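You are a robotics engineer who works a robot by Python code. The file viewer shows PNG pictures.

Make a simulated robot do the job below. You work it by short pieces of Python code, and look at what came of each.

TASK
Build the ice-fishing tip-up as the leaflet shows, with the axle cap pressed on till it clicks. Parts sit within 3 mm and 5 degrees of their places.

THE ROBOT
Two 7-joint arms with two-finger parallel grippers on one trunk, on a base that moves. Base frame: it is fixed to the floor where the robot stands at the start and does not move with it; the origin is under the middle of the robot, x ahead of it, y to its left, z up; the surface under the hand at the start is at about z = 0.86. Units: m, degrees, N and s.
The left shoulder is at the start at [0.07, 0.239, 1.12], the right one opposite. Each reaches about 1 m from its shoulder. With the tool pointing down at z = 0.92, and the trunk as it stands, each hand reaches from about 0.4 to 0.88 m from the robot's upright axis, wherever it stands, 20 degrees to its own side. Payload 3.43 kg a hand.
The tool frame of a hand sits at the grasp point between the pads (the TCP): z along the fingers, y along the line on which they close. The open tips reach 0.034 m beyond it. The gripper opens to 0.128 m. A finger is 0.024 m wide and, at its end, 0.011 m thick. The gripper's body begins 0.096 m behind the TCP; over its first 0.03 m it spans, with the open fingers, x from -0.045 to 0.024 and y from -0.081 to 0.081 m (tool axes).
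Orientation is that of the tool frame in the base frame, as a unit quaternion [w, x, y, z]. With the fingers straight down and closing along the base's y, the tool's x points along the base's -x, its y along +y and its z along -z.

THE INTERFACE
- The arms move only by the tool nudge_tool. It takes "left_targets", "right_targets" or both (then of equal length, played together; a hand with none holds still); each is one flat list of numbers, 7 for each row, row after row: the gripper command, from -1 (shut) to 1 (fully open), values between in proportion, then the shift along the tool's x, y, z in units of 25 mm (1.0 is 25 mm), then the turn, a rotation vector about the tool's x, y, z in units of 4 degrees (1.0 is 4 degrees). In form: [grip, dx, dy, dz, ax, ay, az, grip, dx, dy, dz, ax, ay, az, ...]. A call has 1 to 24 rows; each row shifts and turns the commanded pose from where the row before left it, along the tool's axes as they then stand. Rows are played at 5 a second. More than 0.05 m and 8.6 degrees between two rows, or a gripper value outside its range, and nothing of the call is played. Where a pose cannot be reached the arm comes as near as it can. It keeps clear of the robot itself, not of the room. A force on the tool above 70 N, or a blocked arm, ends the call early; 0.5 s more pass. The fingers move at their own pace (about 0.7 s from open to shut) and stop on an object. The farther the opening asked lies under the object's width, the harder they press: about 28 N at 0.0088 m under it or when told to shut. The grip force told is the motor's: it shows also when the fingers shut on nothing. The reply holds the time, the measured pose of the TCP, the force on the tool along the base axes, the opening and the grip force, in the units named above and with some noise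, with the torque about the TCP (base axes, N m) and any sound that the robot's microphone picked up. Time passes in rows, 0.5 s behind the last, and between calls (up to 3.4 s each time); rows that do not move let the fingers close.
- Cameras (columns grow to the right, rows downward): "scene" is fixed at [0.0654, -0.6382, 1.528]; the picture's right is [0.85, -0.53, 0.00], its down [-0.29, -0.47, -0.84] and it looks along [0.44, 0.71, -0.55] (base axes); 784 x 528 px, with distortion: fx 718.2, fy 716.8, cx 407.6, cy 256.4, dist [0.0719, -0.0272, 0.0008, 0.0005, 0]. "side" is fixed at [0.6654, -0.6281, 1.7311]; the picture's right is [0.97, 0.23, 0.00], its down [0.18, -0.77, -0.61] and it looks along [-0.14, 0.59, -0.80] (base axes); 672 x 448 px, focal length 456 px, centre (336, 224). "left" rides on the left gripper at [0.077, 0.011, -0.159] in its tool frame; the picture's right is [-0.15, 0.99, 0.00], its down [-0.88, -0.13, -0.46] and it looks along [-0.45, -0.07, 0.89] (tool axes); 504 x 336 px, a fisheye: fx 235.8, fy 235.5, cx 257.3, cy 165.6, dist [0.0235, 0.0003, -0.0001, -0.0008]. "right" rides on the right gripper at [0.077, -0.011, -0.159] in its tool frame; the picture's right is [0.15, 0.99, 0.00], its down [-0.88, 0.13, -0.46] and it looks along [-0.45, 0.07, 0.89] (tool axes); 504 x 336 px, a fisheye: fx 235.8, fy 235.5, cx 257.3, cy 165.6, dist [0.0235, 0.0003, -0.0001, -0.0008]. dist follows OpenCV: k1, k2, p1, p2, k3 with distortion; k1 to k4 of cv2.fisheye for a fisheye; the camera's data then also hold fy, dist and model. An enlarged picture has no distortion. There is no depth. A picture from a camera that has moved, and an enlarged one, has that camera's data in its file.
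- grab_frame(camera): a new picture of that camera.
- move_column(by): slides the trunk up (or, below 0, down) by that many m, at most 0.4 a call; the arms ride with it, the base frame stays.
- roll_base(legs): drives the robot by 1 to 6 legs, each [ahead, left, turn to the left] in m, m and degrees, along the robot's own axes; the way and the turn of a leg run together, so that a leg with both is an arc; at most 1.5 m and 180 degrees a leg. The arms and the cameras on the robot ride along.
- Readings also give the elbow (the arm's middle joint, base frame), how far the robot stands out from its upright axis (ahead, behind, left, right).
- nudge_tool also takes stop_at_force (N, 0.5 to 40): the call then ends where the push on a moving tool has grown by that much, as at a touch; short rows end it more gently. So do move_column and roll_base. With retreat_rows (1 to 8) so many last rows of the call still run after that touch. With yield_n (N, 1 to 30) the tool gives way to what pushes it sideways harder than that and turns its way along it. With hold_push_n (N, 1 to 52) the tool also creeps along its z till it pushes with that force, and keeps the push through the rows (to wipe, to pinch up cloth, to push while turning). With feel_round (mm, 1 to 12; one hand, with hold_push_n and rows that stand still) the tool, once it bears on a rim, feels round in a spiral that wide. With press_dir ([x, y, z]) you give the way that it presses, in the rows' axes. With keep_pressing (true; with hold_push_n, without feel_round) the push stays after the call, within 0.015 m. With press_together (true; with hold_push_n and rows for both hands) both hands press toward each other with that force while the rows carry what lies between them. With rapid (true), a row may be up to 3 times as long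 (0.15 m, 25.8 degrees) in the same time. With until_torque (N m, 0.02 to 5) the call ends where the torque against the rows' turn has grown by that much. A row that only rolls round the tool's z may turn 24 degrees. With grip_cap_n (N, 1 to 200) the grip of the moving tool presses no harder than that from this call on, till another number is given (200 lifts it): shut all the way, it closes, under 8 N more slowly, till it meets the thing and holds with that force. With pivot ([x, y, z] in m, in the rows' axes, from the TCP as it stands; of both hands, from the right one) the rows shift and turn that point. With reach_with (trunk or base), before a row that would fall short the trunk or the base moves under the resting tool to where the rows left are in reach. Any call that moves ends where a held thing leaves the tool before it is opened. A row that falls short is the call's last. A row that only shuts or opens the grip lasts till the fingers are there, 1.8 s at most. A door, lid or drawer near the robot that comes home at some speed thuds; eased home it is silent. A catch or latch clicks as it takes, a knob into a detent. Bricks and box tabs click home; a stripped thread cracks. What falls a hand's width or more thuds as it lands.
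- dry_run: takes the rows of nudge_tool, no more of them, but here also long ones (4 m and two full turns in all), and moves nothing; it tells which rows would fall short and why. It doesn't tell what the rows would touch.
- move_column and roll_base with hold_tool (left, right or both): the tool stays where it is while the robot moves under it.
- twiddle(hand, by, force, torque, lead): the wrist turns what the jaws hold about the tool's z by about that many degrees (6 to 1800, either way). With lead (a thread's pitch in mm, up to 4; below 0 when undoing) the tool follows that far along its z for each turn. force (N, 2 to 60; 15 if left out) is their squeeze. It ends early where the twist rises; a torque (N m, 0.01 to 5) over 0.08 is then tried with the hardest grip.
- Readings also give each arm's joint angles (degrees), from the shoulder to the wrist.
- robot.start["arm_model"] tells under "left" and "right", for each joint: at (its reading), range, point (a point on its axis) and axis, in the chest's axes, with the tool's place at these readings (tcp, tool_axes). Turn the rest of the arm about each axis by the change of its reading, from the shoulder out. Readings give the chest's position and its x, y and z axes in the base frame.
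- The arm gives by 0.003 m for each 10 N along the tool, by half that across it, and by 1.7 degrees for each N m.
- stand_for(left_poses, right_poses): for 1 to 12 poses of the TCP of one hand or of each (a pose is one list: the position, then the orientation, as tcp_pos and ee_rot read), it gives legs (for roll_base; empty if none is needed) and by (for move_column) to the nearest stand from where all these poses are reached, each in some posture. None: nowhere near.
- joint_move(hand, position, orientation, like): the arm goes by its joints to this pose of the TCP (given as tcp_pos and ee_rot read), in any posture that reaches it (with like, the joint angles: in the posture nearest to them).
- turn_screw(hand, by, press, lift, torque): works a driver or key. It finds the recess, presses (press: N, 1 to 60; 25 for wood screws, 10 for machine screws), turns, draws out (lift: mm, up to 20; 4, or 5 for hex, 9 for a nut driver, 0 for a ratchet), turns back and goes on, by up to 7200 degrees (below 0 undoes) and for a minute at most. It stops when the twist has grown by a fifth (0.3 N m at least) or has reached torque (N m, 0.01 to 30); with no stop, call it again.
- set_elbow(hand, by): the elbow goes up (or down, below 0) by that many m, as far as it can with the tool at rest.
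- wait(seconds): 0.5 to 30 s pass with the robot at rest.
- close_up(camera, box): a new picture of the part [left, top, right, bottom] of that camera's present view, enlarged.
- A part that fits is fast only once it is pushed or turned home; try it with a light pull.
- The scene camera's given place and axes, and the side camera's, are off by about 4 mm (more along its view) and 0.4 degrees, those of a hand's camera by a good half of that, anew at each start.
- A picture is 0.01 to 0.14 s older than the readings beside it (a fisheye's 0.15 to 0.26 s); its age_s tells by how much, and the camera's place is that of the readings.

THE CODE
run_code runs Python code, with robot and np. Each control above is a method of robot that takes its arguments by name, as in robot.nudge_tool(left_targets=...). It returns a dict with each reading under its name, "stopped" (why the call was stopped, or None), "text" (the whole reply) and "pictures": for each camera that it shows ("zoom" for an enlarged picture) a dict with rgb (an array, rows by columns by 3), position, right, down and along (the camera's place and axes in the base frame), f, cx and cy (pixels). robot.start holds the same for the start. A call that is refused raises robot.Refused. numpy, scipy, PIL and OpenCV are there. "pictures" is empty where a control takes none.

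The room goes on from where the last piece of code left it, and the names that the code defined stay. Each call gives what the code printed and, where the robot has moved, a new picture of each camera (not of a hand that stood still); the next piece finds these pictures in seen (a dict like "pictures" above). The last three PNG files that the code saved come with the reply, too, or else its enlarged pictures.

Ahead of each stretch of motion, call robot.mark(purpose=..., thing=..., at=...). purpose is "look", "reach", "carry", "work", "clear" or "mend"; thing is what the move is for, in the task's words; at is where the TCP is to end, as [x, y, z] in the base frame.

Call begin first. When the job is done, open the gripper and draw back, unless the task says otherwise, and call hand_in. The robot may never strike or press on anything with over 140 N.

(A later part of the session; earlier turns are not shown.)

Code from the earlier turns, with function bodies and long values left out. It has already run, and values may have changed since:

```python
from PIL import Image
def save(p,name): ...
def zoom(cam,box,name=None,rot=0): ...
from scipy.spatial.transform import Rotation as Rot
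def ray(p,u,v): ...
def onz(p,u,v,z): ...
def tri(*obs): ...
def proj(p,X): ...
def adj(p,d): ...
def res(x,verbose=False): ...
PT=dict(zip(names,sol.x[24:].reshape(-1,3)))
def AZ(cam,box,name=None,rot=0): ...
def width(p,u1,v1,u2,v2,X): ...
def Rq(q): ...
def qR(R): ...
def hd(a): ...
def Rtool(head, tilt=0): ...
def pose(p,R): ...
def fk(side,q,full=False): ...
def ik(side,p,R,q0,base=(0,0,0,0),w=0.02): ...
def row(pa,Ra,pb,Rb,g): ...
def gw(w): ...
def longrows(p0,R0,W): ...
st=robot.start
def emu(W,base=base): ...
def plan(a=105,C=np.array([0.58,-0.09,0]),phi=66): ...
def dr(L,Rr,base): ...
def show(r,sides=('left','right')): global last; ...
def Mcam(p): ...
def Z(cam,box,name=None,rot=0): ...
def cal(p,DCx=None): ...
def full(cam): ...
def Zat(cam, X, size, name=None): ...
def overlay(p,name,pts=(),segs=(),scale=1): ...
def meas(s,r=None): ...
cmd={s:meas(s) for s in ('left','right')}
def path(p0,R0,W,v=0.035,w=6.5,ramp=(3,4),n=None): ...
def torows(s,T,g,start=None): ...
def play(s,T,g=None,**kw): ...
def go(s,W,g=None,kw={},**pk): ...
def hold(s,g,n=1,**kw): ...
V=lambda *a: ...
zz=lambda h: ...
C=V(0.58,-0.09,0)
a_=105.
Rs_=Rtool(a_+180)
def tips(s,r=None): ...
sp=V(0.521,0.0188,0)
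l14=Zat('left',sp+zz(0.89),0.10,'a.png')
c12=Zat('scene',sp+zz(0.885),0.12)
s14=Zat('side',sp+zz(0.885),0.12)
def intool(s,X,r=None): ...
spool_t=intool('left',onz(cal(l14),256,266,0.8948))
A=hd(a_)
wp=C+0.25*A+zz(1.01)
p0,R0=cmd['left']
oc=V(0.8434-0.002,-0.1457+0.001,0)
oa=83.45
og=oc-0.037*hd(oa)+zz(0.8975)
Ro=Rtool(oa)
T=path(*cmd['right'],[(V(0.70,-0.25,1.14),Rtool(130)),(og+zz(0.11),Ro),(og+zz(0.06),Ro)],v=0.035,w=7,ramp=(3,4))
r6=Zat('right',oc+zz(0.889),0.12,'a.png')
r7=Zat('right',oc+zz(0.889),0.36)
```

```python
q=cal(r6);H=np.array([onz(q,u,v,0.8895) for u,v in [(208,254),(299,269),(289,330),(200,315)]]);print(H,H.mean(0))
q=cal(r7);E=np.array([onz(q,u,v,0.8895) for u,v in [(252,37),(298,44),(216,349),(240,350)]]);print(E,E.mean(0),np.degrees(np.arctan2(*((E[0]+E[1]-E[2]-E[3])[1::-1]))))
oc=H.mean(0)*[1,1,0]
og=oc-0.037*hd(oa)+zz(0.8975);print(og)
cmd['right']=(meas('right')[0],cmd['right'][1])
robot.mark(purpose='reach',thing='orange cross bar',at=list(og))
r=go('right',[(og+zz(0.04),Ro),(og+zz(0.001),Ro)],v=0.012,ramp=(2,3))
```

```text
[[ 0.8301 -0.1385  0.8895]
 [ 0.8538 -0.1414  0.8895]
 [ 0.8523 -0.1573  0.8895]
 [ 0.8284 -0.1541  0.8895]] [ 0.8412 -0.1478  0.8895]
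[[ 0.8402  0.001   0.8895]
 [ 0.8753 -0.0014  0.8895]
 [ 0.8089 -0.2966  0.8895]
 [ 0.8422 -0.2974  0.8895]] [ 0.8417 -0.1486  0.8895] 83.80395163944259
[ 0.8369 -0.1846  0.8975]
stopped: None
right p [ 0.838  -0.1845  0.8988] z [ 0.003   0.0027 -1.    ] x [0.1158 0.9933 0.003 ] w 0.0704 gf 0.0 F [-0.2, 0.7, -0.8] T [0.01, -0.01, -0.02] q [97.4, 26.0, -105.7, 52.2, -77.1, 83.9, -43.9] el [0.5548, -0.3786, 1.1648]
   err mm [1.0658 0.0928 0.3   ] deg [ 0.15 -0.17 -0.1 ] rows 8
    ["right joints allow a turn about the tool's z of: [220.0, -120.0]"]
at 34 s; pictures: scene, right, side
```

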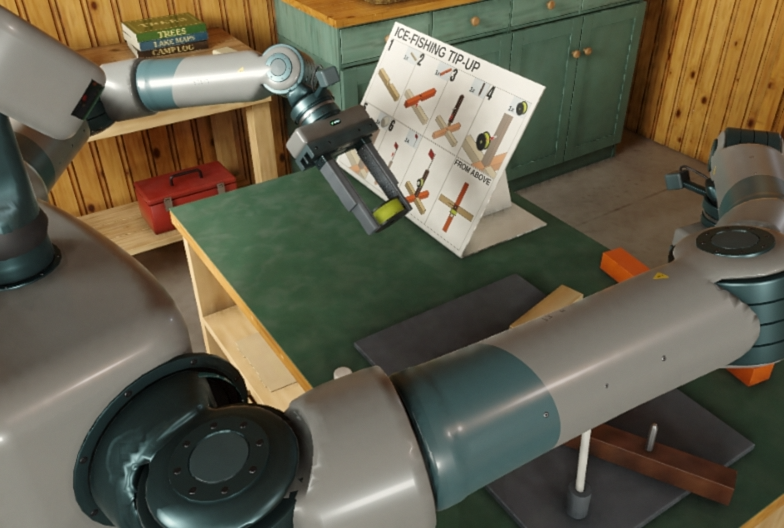

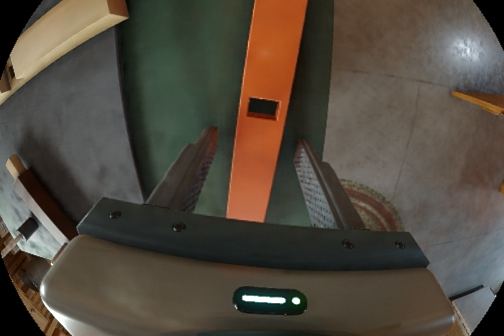

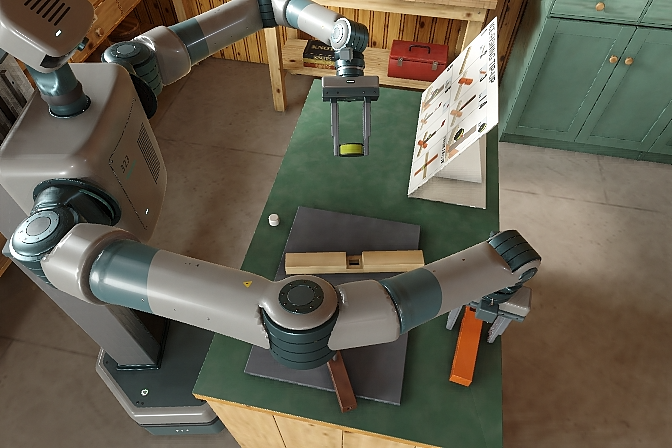

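```python
r=hold('right',-1)
og_m=meas('right')
r8=Z('right',[220,60,310,150],'a.png')
r9=Zat('right',oc+zz(0.889),0.30,'b.png')
```

```text
stopped: None
right p [ 0.8384 -0.1846  0.8988] z [-0.0013  0.0015 -1.    ] x [0.1144 0.9934 0.0013] w 0.0354 gf 28.2 F [0.8, -0.9, 0.3] T [0.02, -0.08, -0.02] q [97.4, 25.9, -105.7, 51.9, -77.1, 84.0, -44.1] el [0.5528, -0.3749, 1.1638]
   err mm [ 1.4658 -0.0072  0.3   ] deg [ 0.09  0.08 -0.02] rows 1
    ["right joints allow a turn about the tool's z of: [220.0, -120.0]"]
at 35 s; pictures: scene, right, side, a.png, b.png
```

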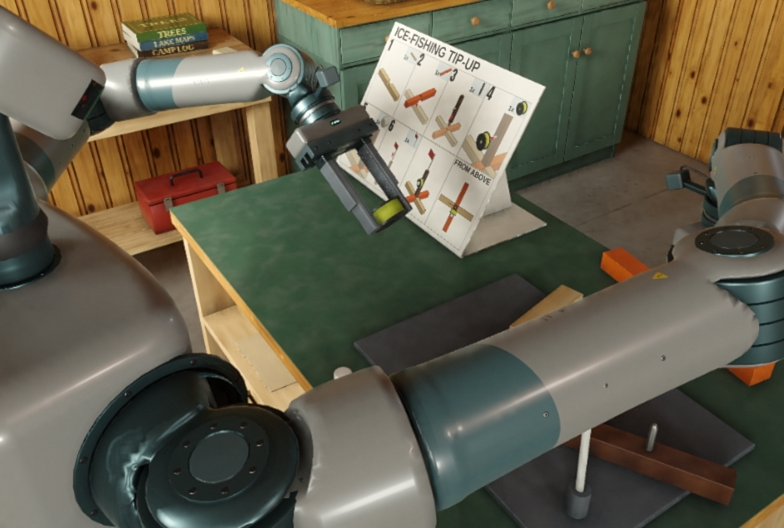

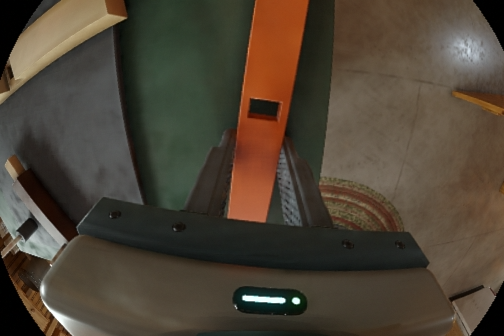

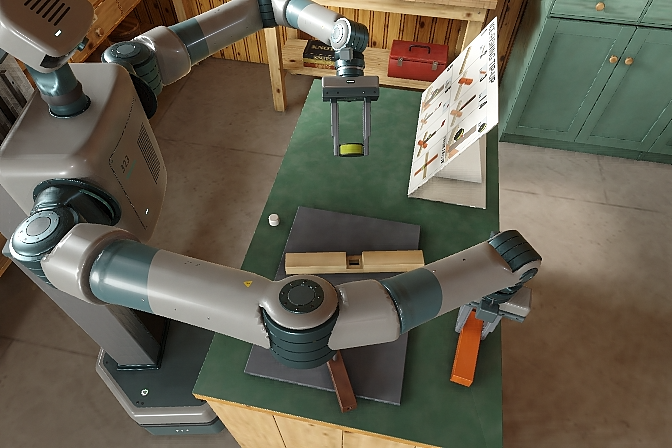

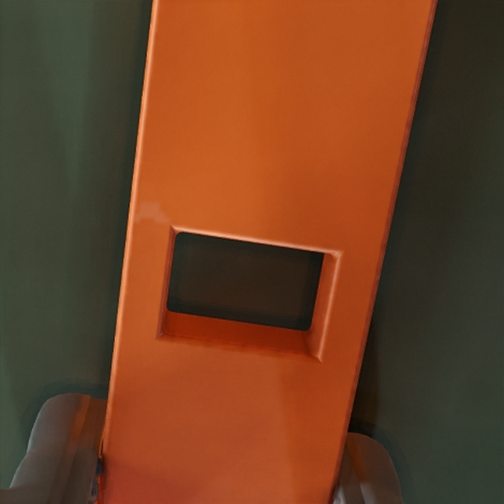

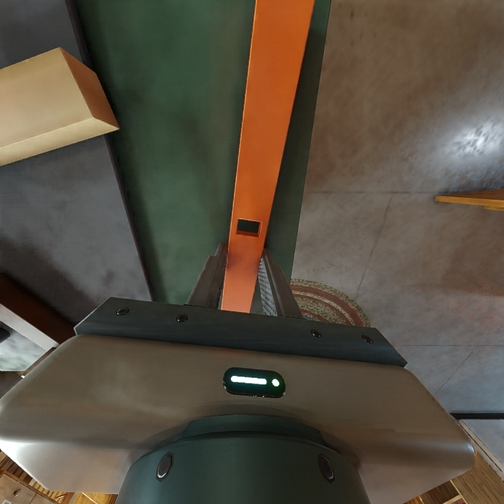

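```python
q=cal(r8);H=np.array([onz(q,u,v,0.8895) for u,v in [(171,226),(343,251),(322,363),(157,337)]]);print(H,np.linalg.norm(H-np.roll(H,1,0),axis=1))
oh_t=intool('right',H.mean(0));print('hole in tool',oh_t)
q=cal(r9);E=np.array([intool('right',onz(q,u,v,0.8895)) for u,v in [(255,0),(315,0),(222,310),(249,311)]]);print(E)
a_=104.9;A=hd(a_);Ra=Rtool(a_)
Cr=V(0.5793-0.002,-0.0895-0.001,0)
op=Cr+zz(0.8975)-Ra@oh_t;print(op)
robot.mark(purpose='carry',thing='orange cross bar',at=list(op))
cmd['right']=(cmd['right'][0]+V(0.001,0,0),cmd['right'][1])
p0,R0=cmd['right']
r=go('right',[(p0+zz(0.10),R0),(op+zz(0.10),Ra),(op+zz(0.04),Ra)],v=0.03,ramp=(3,5))
r10=Z('right',[195,50,335,170],'a.png')
l16=Zat('left',Cr+zz(0.91),0.12,'b.png')
c13=Zat('scene',Cr+zz(0.91),0.16,'c.png')
```

```text
[[ 0.8324 -0.1381  0.8895]
 [ 0.8564 -0.1407  0.8895]
 [ 0.8547 -0.1568  0.8895]
 [ 0.8307 -0.1537  0.8895]] [0.0157 0.0241 0.0161 0.0242]
hole in tool [0.0376 0.0008 0.0093]
[[ 0.1755 -0.0179  0.0096]
 [ 0.1809  0.0183  0.0095]
 [-0.0674 -0.0157  0.0092]
 [-0.0641  0.0176  0.0092]]
[ 0.5861 -0.1271  0.9068]
stopped: None
right p [ 0.5879 -0.1267  0.9452] z [ 0.0012  0.0016 -1.    ] x [-0.258   0.9661  0.0012] w 0.0354 gf 28.0 F [-0.8, -0.2, -2.1] T [-0.07, -0.01, -0.04] q [107.8, 37.2, -104.1, 110.3, -78.1, 82.2, -19.4] el [0.5246, -0.4633, 1.219]
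   err mm [ 1.7539  0.3507 -1.6488] deg [ 0.09 -0.07  0.05] rows 16
    ["right joints allow a turn about the tool's z of: [210.0, -150.0]"]
at 39 s; pictures: scene, right, side, a.png, b.png, c.png
```

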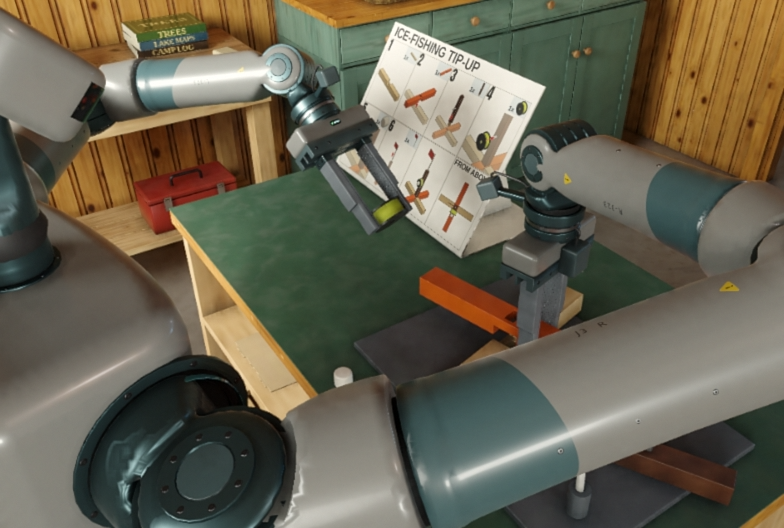

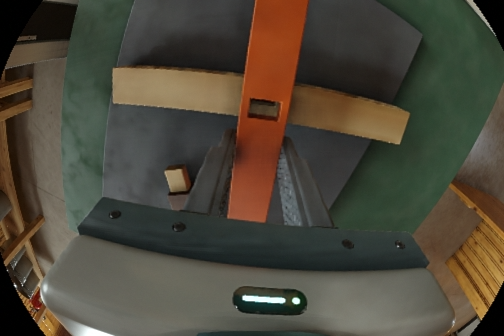

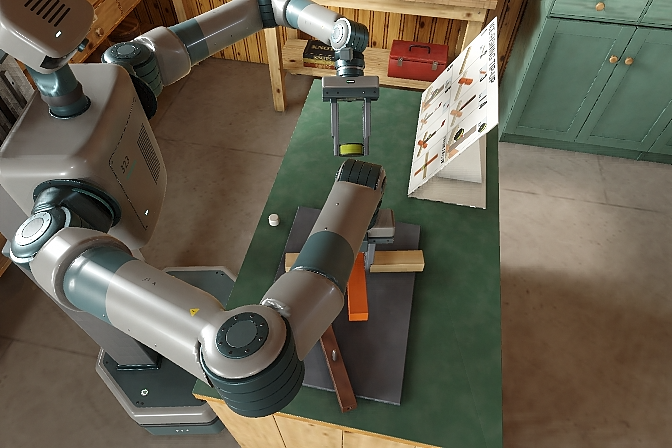

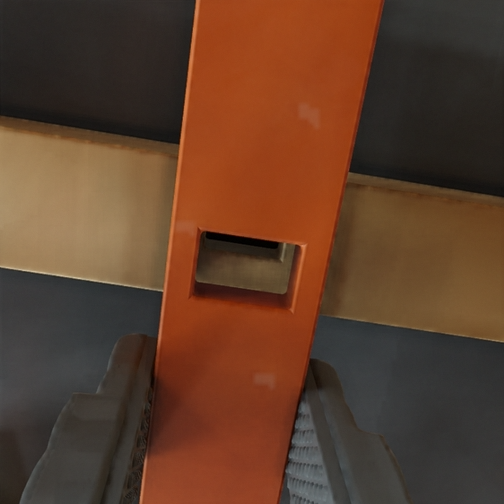

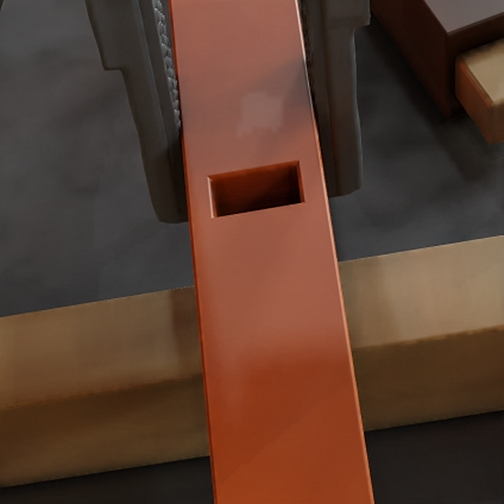

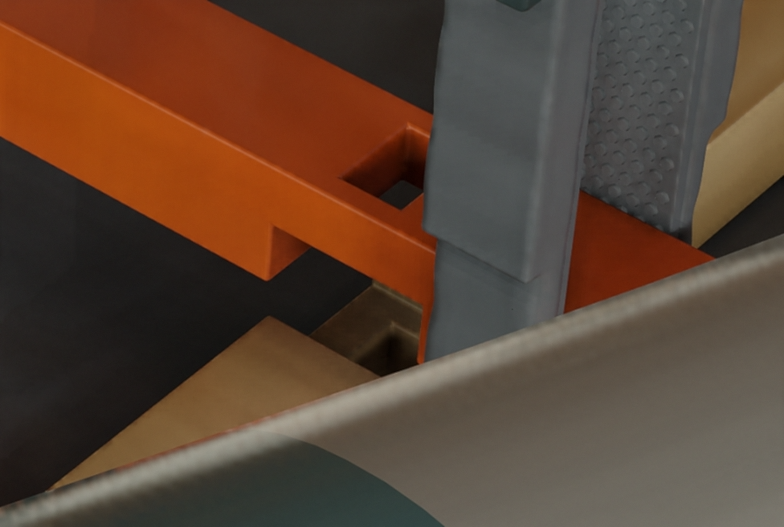

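```python
U=hd(a_-90)
su=lambda X:np.array([X@A,X@U])*1000
zo=meas('right')[0][2]-oh_t[2]
r11=Z('right',[100,50,170,120],'a.png');r12=Z('right',[360,90,430,160],'b.png')
q=cal(r10);Hc=np.array([onz(q,u,v,zo) for u,v in [(198,229),(307,244),(297,313),(189,297)]]).mean(0);print('orange hole',Hc,intool('right',Hc))
for u,v in [(0,116),(178,144),(352,172),(503,194),(0,267),(162,291),(320,316),(503,342)]: print('pale edge',su(onz(q,u,v,0.8975)-Hc))
print('pale hole corner',su(onz(q,291,263,0.8825)-Hc))
q=cal(c13);o1=onz(q,268,279,zo-0.03);p1=onz(q,270,316,0.8975);print('scene: pale corner - orange corner',su(p1-o1))
o2=onz(q,408,123,zo);p2=onz(q,391,320,0.8825);print('scene: pale hole corner - orange hole corner',su(p2-o2))
```

```text
orange hole [ 0.5785 -0.0917  0.9359] [ 0.0363 -0.0001  0.0094]
pale edge [ 20.3561 -64.7951]
pale edge [ 20.3971 -20.0647]
pale edge [20.2888 25.0928]
pale edge [20.7458 65.3021]
pale edge [-17.5581 -64.2433]
pale edge [-17.7037 -19.9121]
pale edge [-18.2995  24.7075]
pale edge [-18.163   77.8973]
pale hole corner [-8.1474 15.7595]
scene: pale corner - orange corner [-1.7587 -0.7704]
scene: pale hole corner - orange hole corner [0.2804 1.6153]
at 39 s; pictures: a.png, b.png
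```

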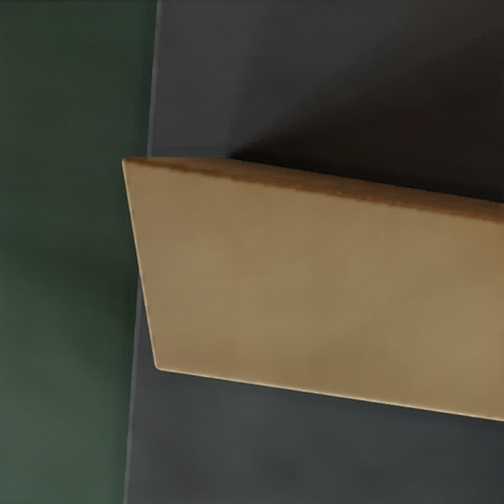

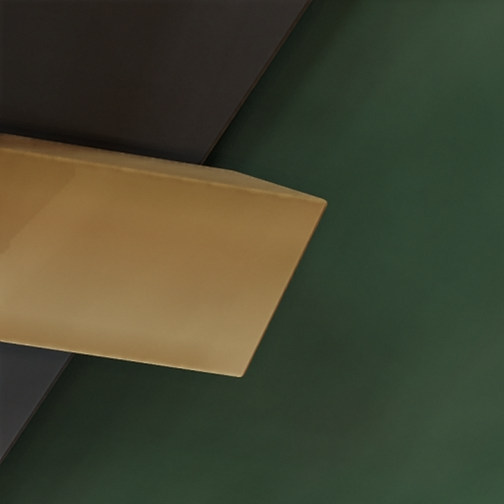

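```python
MOUNT={}
for s in ('left','right'):
    p=robot.start['pictures'][s];P,R=V(*st[s+'_tcp_pos']),Rq(st[s+'_ee_rot'])
    print(s,R.T@(p['position']-P),R.T@Mcam(p))
for s,sg in (('left',1),('right',-1)):
    al=V(-0.45,-0.067*sg,0.8905);al/=np.linalg.norm(al)
    p=robot.start['pictures'][s];R=Rq(st[s+'_ee_rot'])
    MOUNT[s]=(R.T@(p['position']-V(*st[s+'_tcp_pos'])),R.T@Mcam(p))
def tp(p):
    m,Mt=MOUNT[p['cam']];R=p['M']@Mt.T;return np.array(p['position'])-R@m,R
print(tp(r10),meas('right'),tp(r8)[0],og_m[0])
E=np.array([onz(cal(r11),122,159,0.8975),onz(cal(r11),156,368,0.8975),onz(cal(r12),328,203,0.8975),onz(cal(r12),242,377,0.8975)])
print(np.array([su(e-Hc) for e in E]),su(E.mean(0)-Hc),np.degrees(np.arctan2(*((E[2]+E[3]-E[0]-E[1])[1::-1]))))
q=cal(r10);O=np.array([onz(q,u,v,zo) for u,v in [(195,0),(384,0),(141,503),(278,503)]]);print(np.array([su(e-Hc) for e in O]))
```

```text
left [ 0.077   0.0127 -0.1602] [[-0.1462 -0.8807 -0.4505]
 [ 0.9892 -0.1301 -0.0666]
 [ 0.0001 -0.4553  0.8903]]
right [ 0.0766 -0.0127 -0.1603] [[ 0.1462 -0.8804 -0.4512]
 [ 0.9892  0.1299  0.067 ]
 [-0.0004 -0.4561  0.8899]]
(array([ 0.5882, -0.1284,  0.9447]), array([[-0.2562,  0.9666,  0.0004],
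       [ 0.9666,  0.2564,  0.0004],
       [ 0.0004,  0.0005, -1.    ]])) (array([ 0.5879, -0.1267,  0.9452]), array([[-0.258 ,  0.9661,  0.0012],
       [ 0.9661,  0.258 ,  0.0016],
       [ 0.0012,  0.0016, -1.    ]])) [ 0.8392 -0.185   0.8987] [ 0.8384 -0.1846  0.8988]
[[  18.0305 -147.4299]
 [ -16.9284 -147.695 ]
 [  16.698   150.3547]
 [ -18.4601  150.1865]] [-0.165   1.3541] 14.624507739761999
[[ 49.8087 -18.3998]
 [ 55.1038  17.3961]
 [-63.0185 -17.6689]
 [-57.8804  17.3317]]
at 39 s; pictures: none, as the robot has not moved
```

```python
def rect(c,ds,du,z): 
    P=[V(c[0],c[1],z)+i*ds*A+j*du*U for i,j in[(1,1),(1,-1),(-1,-1),(-1,1)]];return [(P[i],P[(i+1)%4]) for i in range(4)]
r13=Z('right',[240,85,290,130])
Cp=E.mean(0)
overlay(r13,'a.png',segs=rect(Cp,.008,.012,0.8825)+rect(Hc,.008,.012,zo),scale=2)
Image.fromarray(np.clip((r13['rgb']/255.)**0.6*255,0,255).astype('uint8')).resize((1008,1008),Image.BICUBIC).save('b.png')
print(r13['position'],r10['position'])
```

```text
[ 0.5562 -0.0577  1.1051] [ 0.5562 -0.0577  1.1051]
at 39 s; pictures: a.png, b.png
```

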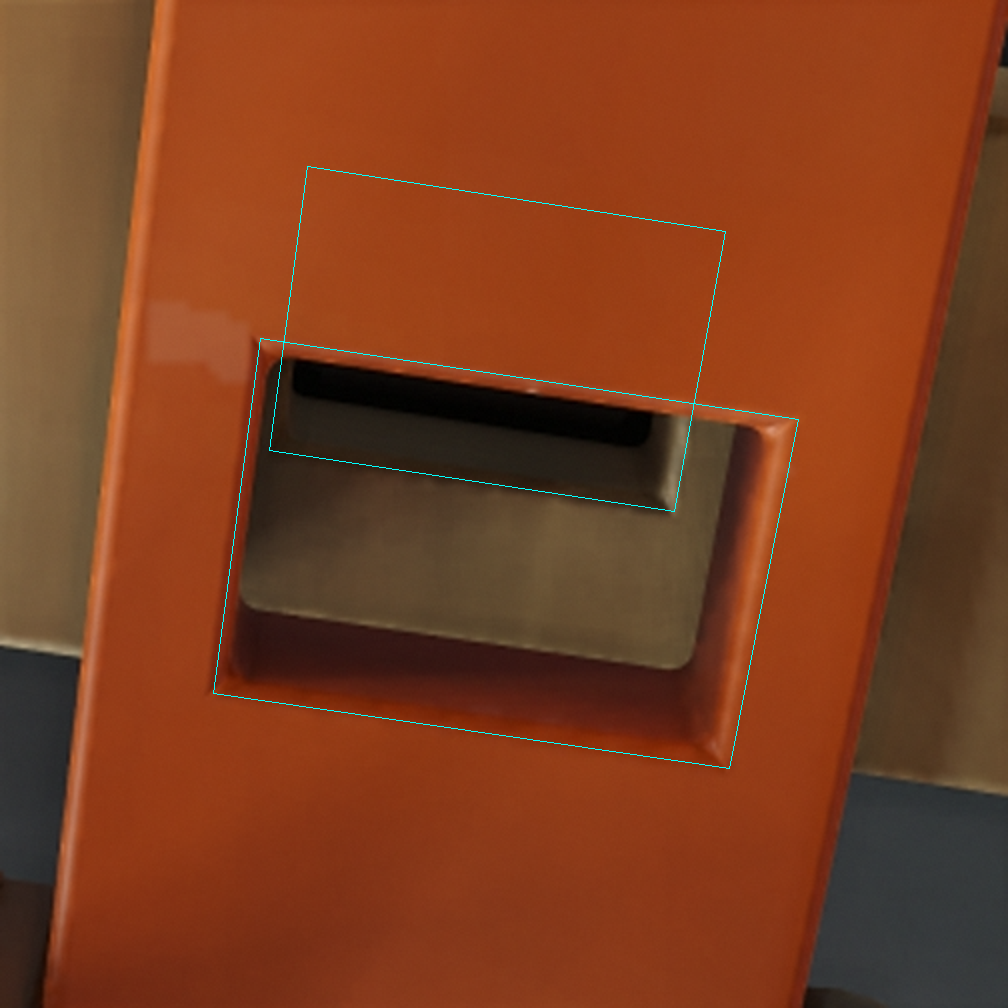

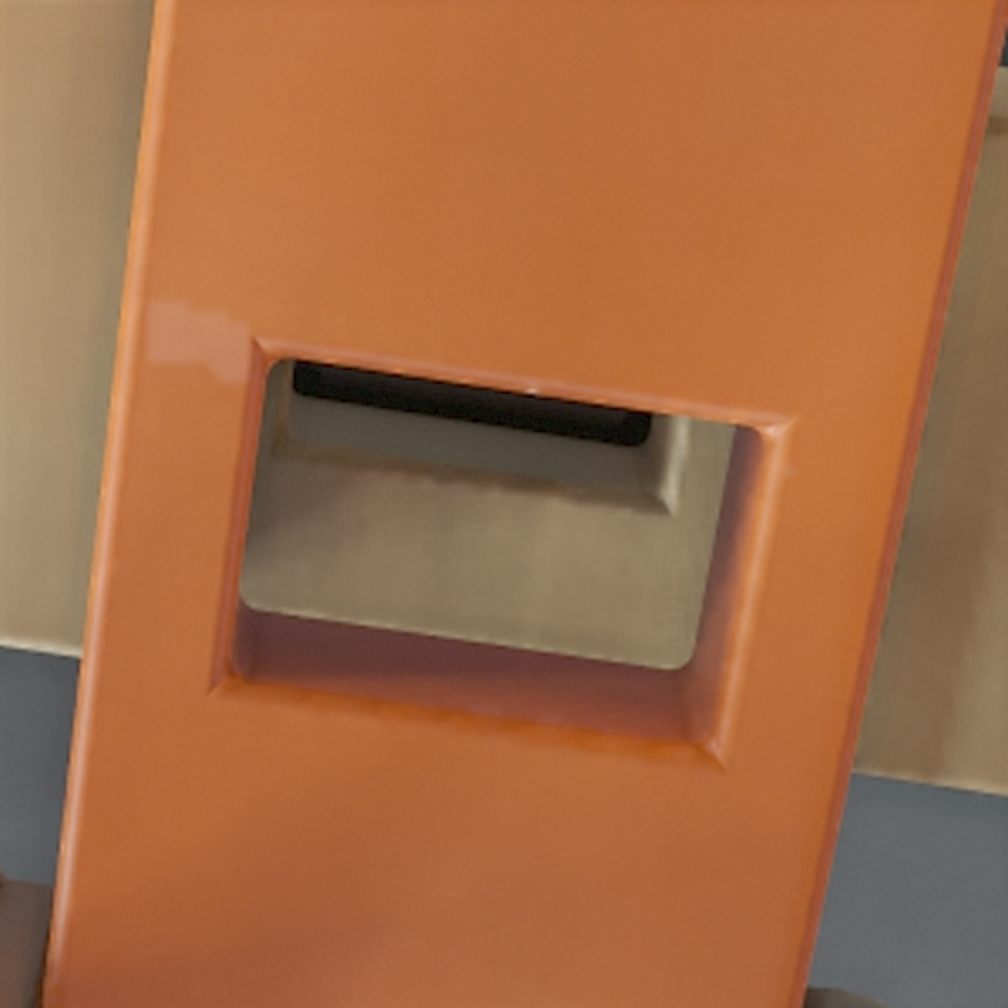

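```python
p0,R0=cmd['right']
R1=Rot.from_euler('z',-0.3,degrees=True).as_matrix()@R0
p1=p0+R0@oh_t-R1@oh_t+0.0013*U-0.0002*A
T=path(p0,R0,[(p1-zz(0.006),R1)],v=0.004,ramp=(0,0))
T+=path(*T[-1],[(p1-zz(0.040),R1)],v=0.004,ramp=(0,1))
r=play('right',T,stop_at_force=10)
r14=Z('right',[195,50,335,170],'a.png')
c14=Zat('scene',Cr+zz(0.89),0.16,'b.png')
l17=Zat('left',Cr+zz(0.89),0.12,'c.png')
```

```text
stopped: None
right p [ 0.5883 -0.1259  0.9076] z [-0.0004  0.0028 -1.    ] x [-0.2511  0.968   0.0028] w 0.0355 gf 27.9 F [1.1, -0.6, 0.9] T [0.33, 0.09, -0.13] q [104.7, 36.9, -106.1, 110.7, -81.7, 79.1, -18.2] el [0.53, -0.4571, 1.2034]
   err mm [1.0377 1.0556 0.7512] deg [ 0.16  0.02 -0.06] rows 12
    ["right joints allow a turn about the tool's z of: [190.0, -150.0]"]
at 42 s; pictures: scene, right, side, a.png, b.png, c.png
```

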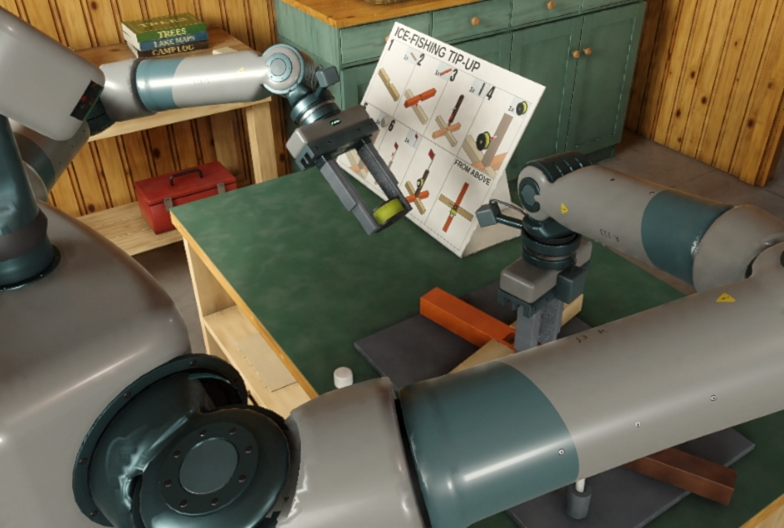

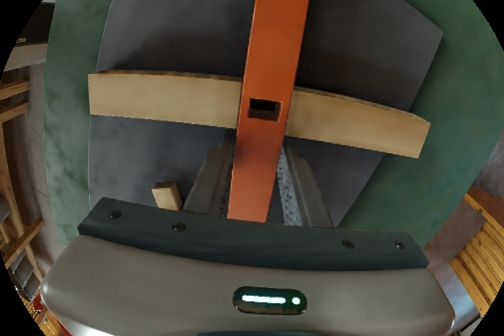

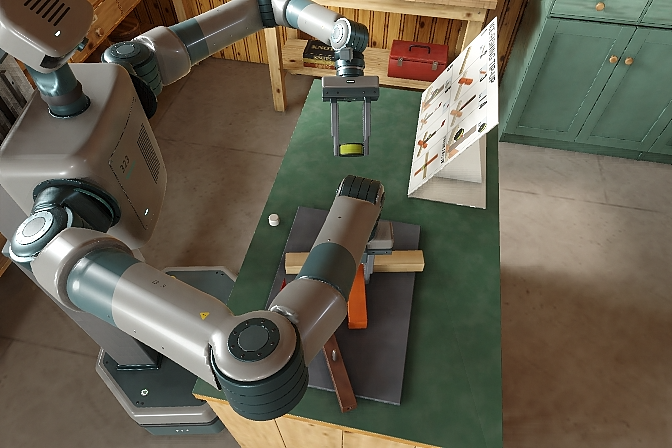

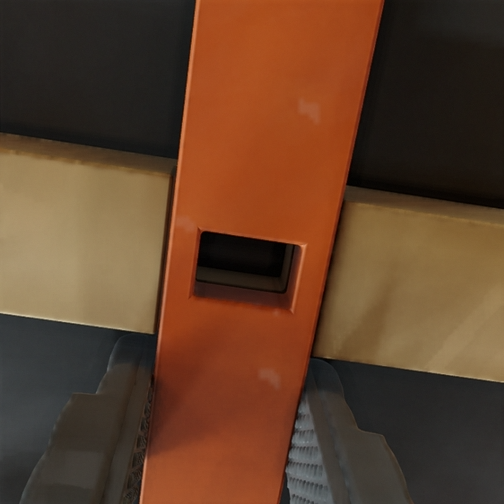

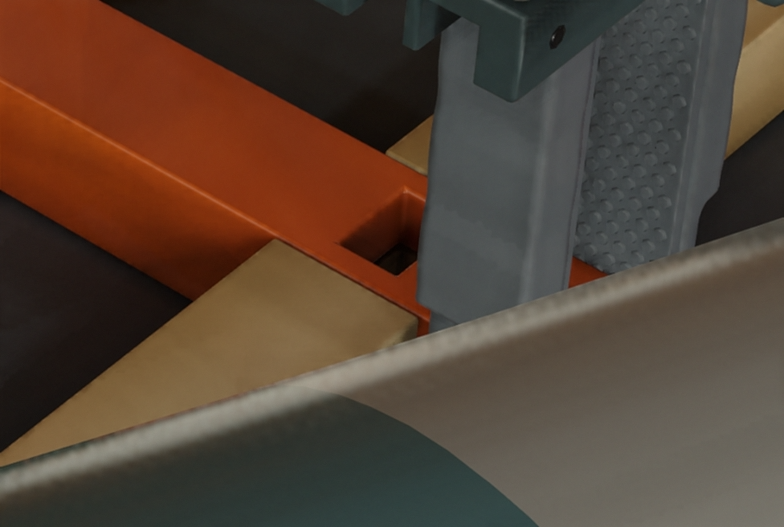

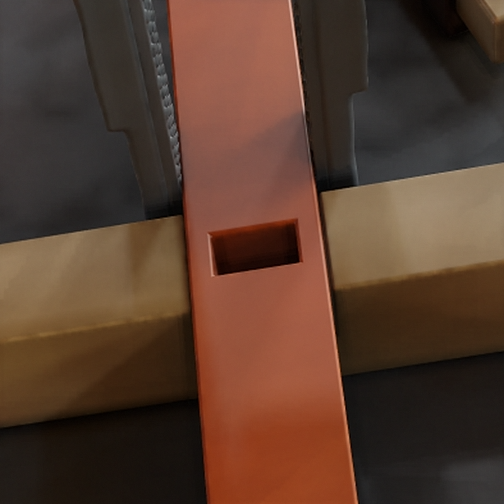

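```python
p0,R0=cmd['right']
robot.mark(purpose='work',thing='orange cross bar',at=list(p0-zz(0.001)))
r=go('right',[(p0-zz(0.003),R0)],v=0.002,ramp=(0,0),kw=dict(stop_at_force=12))
seat_o=meas('right')
robot.mark(purpose='clear',thing='orange cross bar',at=list(p0+zz(0.06)))
r=hold('right',gw(0.058))
r15=Z('right',[195,50,335,170],'a.png')
phi=66.;ta=120.6;t=hd(ta);Ee=V(0.6347-0.001,-0.393-0.001,0)
pg=Ee+0.014*t+zz(0.8950);Rpg=Rtool(ta,phi)
pre=pg+zz(0.05)-0.015*t
p0,R0=cmd['right']
T=path(p0,R0,[(p0+zz(0.10),R0),(pg+zz(0.13)+0.04*t,Rtool(ta,45)),(pre,Rpg)],v=0.03,w=6,ramp=(3,4))
print(len(T),robot.dry_run(right_targets=sum(torows('right',T,0.1),[]))['text'])
```

```text
stopped: None
right p [ 0.5881 -0.1259  0.9076] z [-0.0004  0.0028 -1.    ] x [-0.2511  0.968   0.0028] w 0.0355 gf 27.8 F [3.3, 0.2, 7.9] T [0.05, 0.08, 0.06] q [104.6, 36.9, -106.1, 110.6, -81.8, 79.1, -18.2] el [0.5292, -0.457, 1.2027]
   err mm [0.8377 1.0556 3.7512] deg [ 0.16  0.02 -0.06] rows 2
    ["right joints allow a turn about the tool's z of: [190.0, -150.0]"]
stopped: None
right p [ 0.5878 -0.1256  0.9079] z [-0.0028 -0.0004 -1.    ] x [-0.2526  0.9676  0.0004] w 0.0575 gf 0.0 F [-0.4, -0.9, -1.2] T [0.0, 0.01, -0.01] q [104.6, 36.9, -106.0, 110.7, -81.6, 79.3, -18.2] el [0.5292, -0.457, 1.2027]
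   err mm [0.5377 1.3556 4.0512] deg [-0.02  0.16  0.03] rows 1
    ["right joints allow a turn about the tool's z of: [190.0, -150.0]"]
17 every row is in reach
at 44 s; pictures: scene, right, side, a.png
```

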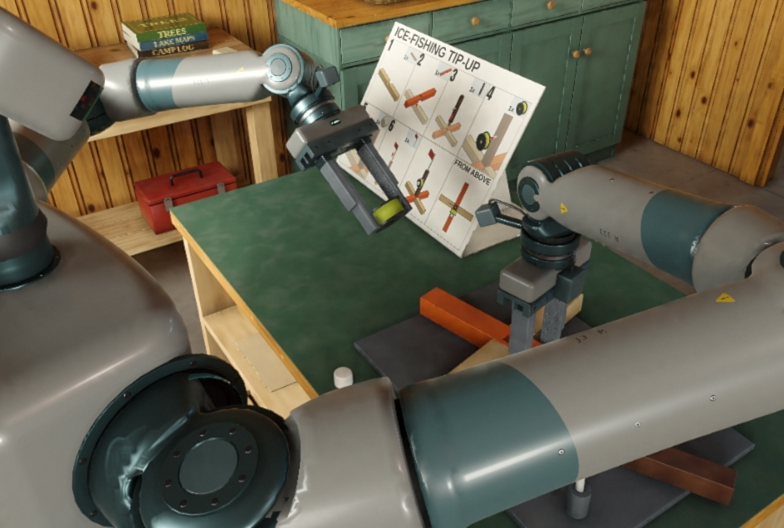

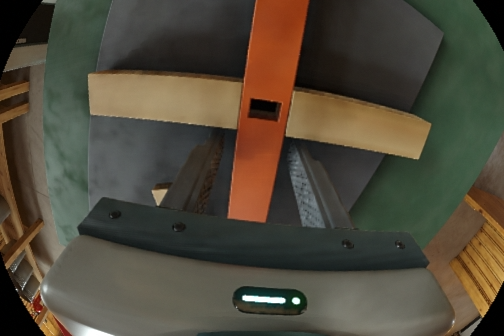

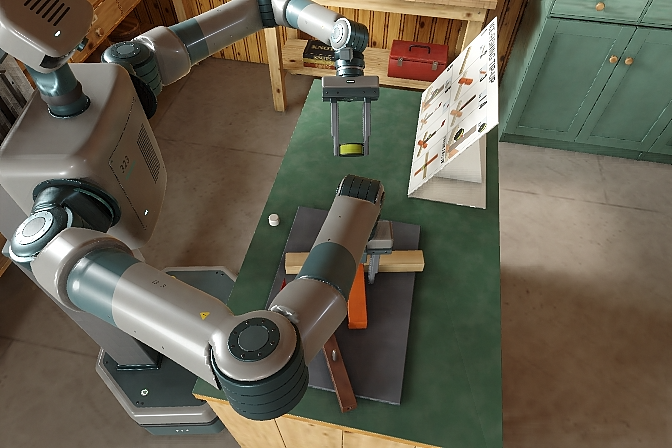

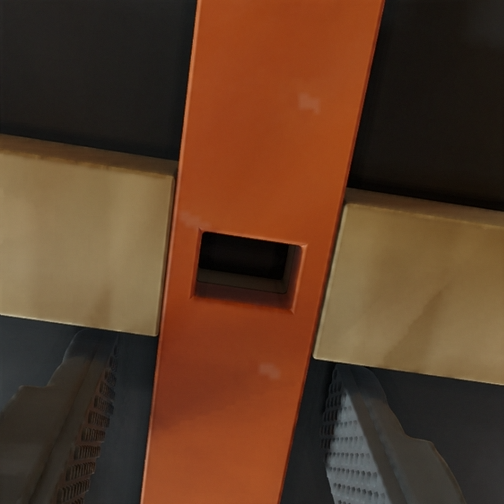

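```python
q=cal(r15);Hr=np.array([onz(q,u,v,0.898) for u,v in [(199,229),(308,244),(297,313),(189,297)]]).mean(0);print('hole (right arm frame)',Hr)
cmd['right']=(V(0.588,-0.1258,0.9077),cmd['right'][1])
p0,R0=cmd['right']
robot.mark(purpose='reach',thing='post',at=list(pg))
r=go('right',[(p0+zz(0.10),R0),(pg+zz(0.13)+0.04*t,Rtool(ta,45)),(pre,Rpg)],v=0.03,w=6,ramp=(3,4))
r16=Zat('right',Ee+0.07*t+zz(0.89),0.2,'a.png')
```

```text
hole (right arm frame) [ 0.5781 -0.0899  0.898 ]
stopped: None
right p [ 0.6342 -0.3959  0.9398] z [-0.4624  0.7861 -0.4101] x [-0.2096  0.3525  0.9121] w 0.0575 gf 0.1 F [-0.4, 0.0, 1.0] T [0.02, 0.0, -0.01] q [82.2, 67.9, -91.8, 69.9, -26.1, 98.2, -104.6] el [0.4103, -0.6486, 1.0952]
   err mm [-0.009  -1.0393 -5.2   ] deg [-0.13 -0.19 -0.09] rows 17
    ["right joints allow a turn about the tool's z of: [290.0, -70.0]"]
at 48 s; pictures: scene, right, side, a.png
```

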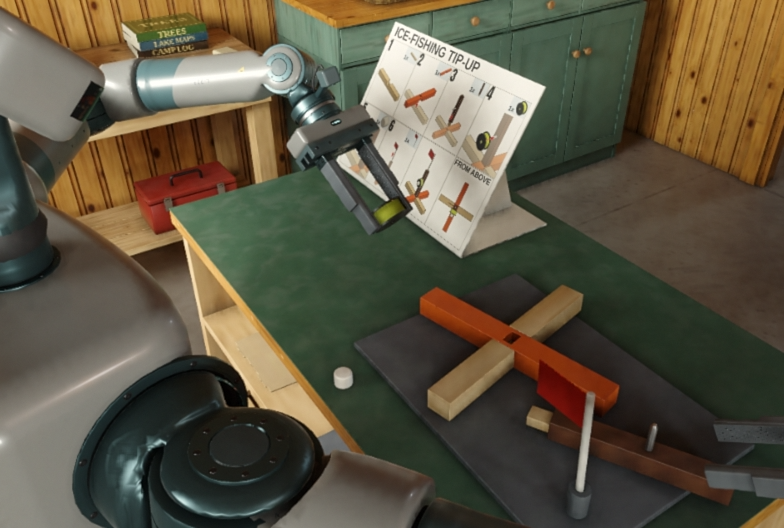

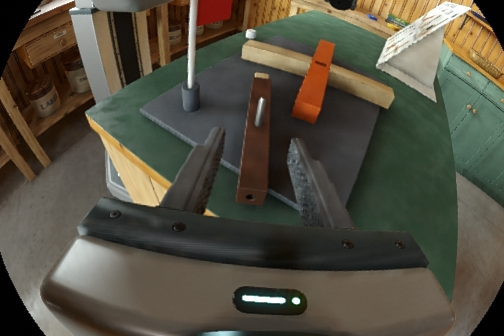

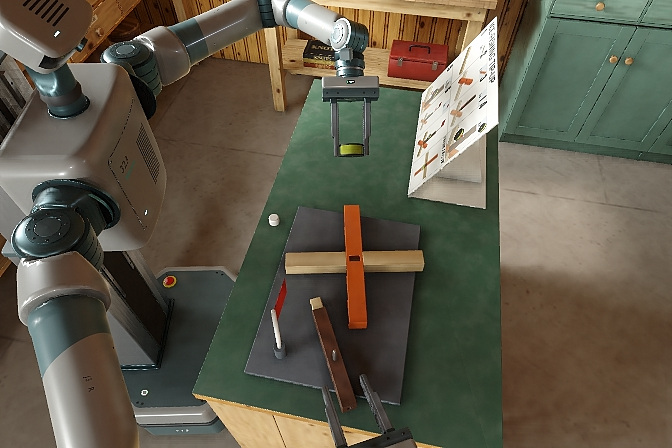

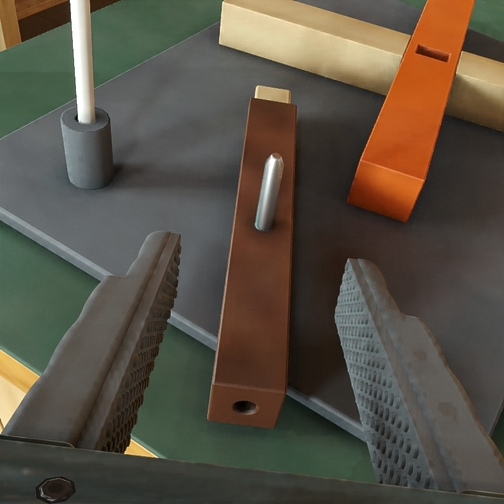

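```python
q=cal(r16);zp=0.8955
Q=np.array([onz(q,u,v,zp) for u,v in [(212,383),(286,391),(251,98),(297,104)]]);print(Q)
e_=Q[:2].mean(0);s_=Q[2:].mean(0);print(e_,s_,np.linalg.norm(e_-s_),np.degrees(np.arctan2(*((s_-e_)[1::-1]))),np.linalg.norm(Q[0]-Q[1]))
print('tp',tp(r16)[0])
c15=Zat('scene',Cr+zz(0.89),0.10,'a.png')
s15=Zat('side',Cr+zz(0.89),0.10,'b.png')
c16=Zat('scene',Ee+0.01*t+zz(0.92),0.16);overlay(c16,'c.png',tips('right'))
```

```text
[[ 0.6218 -0.3981  0.8955]
 [ 0.6452 -0.3837  0.8955]
 [ 0.5221 -0.2274  0.8955]
 [ 0.5447 -0.2124  0.8955]]
[ 0.6335 -0.3909  0.8955] [ 0.5334 -0.2199  0.8955] 0.1981397199844641 120.33975649769961 0.027491192098004023
tp [ 0.6339 -0.3948  0.94  ]
at 48 s; pictures: a.png, b.png, c.png
```

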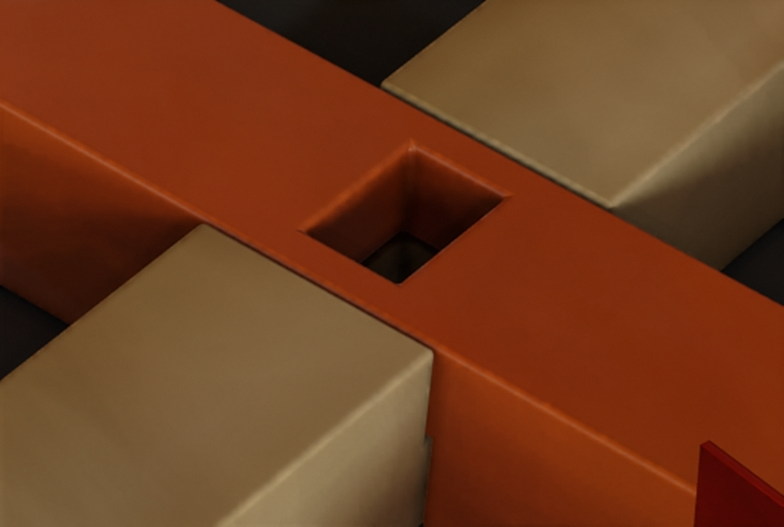

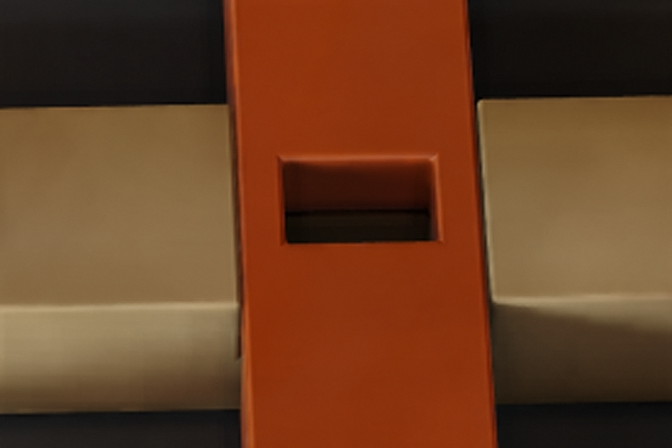

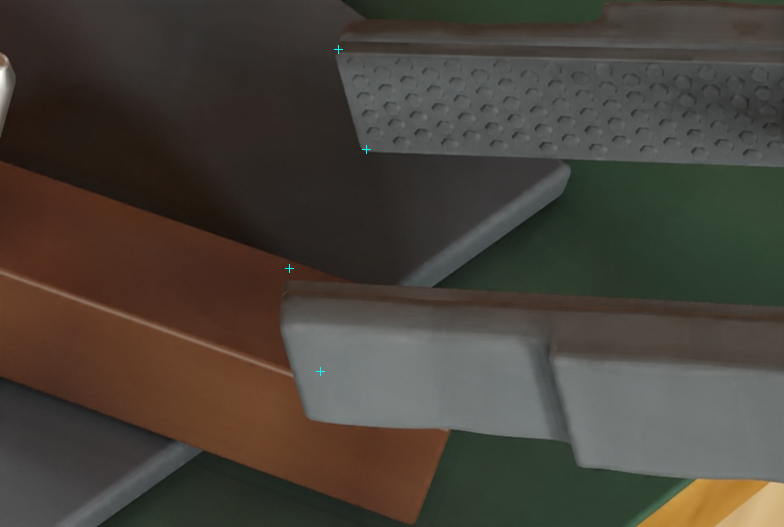

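```python
q=cal(s15);Hs=np.array([onz(q,u,v,0.897) for u,v in [(276,155),(439,153),(443,243),(280,245)]]).mean(0)
q=cal(c15);Hs2=np.array([onz(q,u,v,0.897) for u,v in [(413,141),(513,196),(399,287),(298,231)]]).mean(0);print(Hs,Hs2)
ta=120.5;t=hd(ta);Ee=V(0.6339,-0.3917,0);pg=Ee+0.014*t+zz(0.8955);Rpg=Rtool(ta,phi)
cmd['right']=(V(0.6341,-0.3954,0.940),cmd['right'][1])
robot.mark(purpose='reach',thing='post',at=list(pg))
r=go('right',[(pg+zz(0.025),Rpg),(pg,Rpg)],v=0.009,ramp=(2,3))
r17=Zat('right',Ee+0.07*t+zz(0.89),0.2,'a.png')
```

```text
[ 0.5791 -0.0887  0.897 ] [ 0.5791 -0.0889  0.897 ]
stopped: None
right p [ 0.6271 -0.3814  0.8948] z [-0.4602  0.7881 -0.4089] x [-0.2079  0.3522  0.9126] w 0.0575 gf 0.0 F [0.4, 0.4, -0.2] T [-0.02, 0.01, 0.04] q [77.5, 67.0, -91.8, 71.1, -26.6, 94.1, -107.9] el [0.4139, -0.6464, 1.074]
   err mm [ 0.3055 -1.7628 -0.7   ] deg [-0.07 -0.16 -0.17] rows 8
    ["right joints allow a turn about the tool's z of: [300.0, -70.0]"]
at 50 s; pictures: scene, right, side, a.png
```

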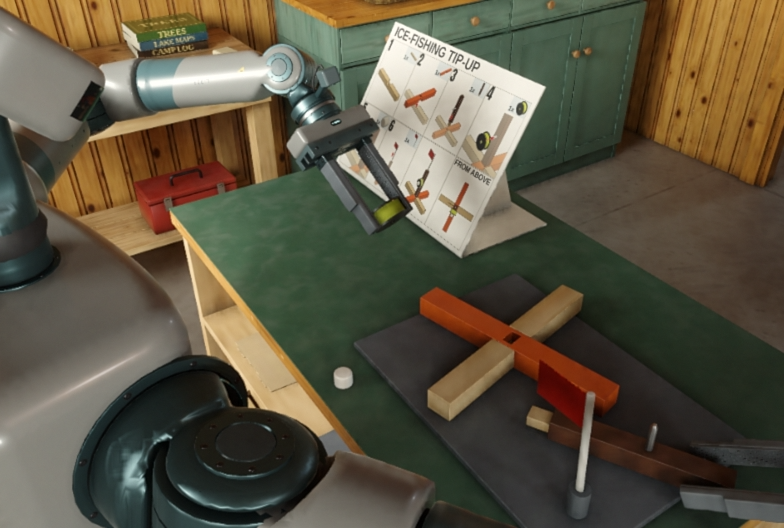

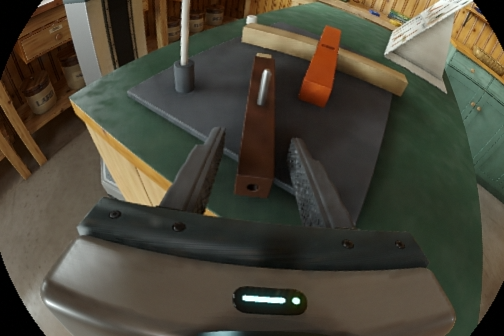

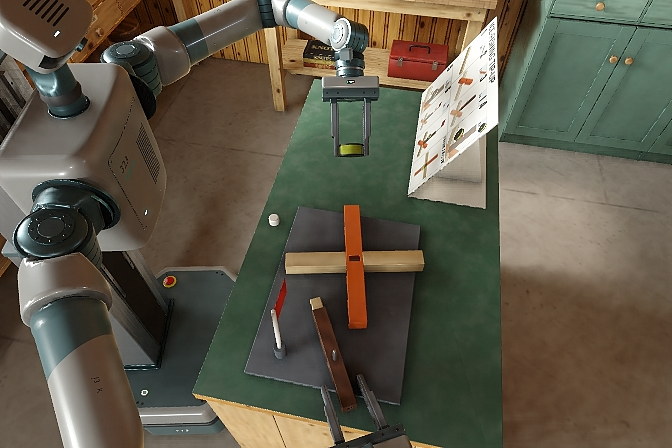

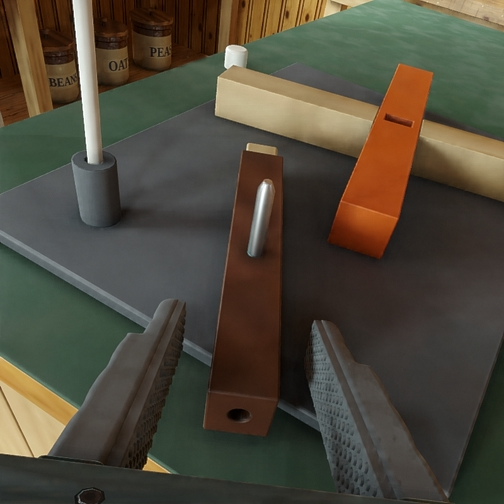

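```python
r=hold('right',-1)
post_g=meas('right')
r18=Z('right',[235,45,295,115],'a.png')
r19=Z('right',[215,140,295,210],'b.png')
s16=Zat('side',Ee+0.11*t+zz(0.89),0.33,'c.png')
```

```text
stopped: None
right p [ 0.627  -0.3811  0.8945] z [-0.4654  0.786  -0.4069] x [-0.2083  0.3495  0.9135] w 0.0276 gf 28.4 F [0.1, -0.6, 0.9] T [-0.07, -0.04, 0.02] q [77.4, 66.9, -91.8, 70.9, -26.5, 94.3, -108.0] el [0.4139, -0.6464, 1.074]
   err mm [ 0.2055 -1.4628 -1.    ] deg [ 0.02 -0.06  0.16] rows 1
    ["right joints allow a turn about the tool's z of: [300.0, -70.0]"]
at 51 s; pictures: scene, right, side, a.png, b.png, c.png
```

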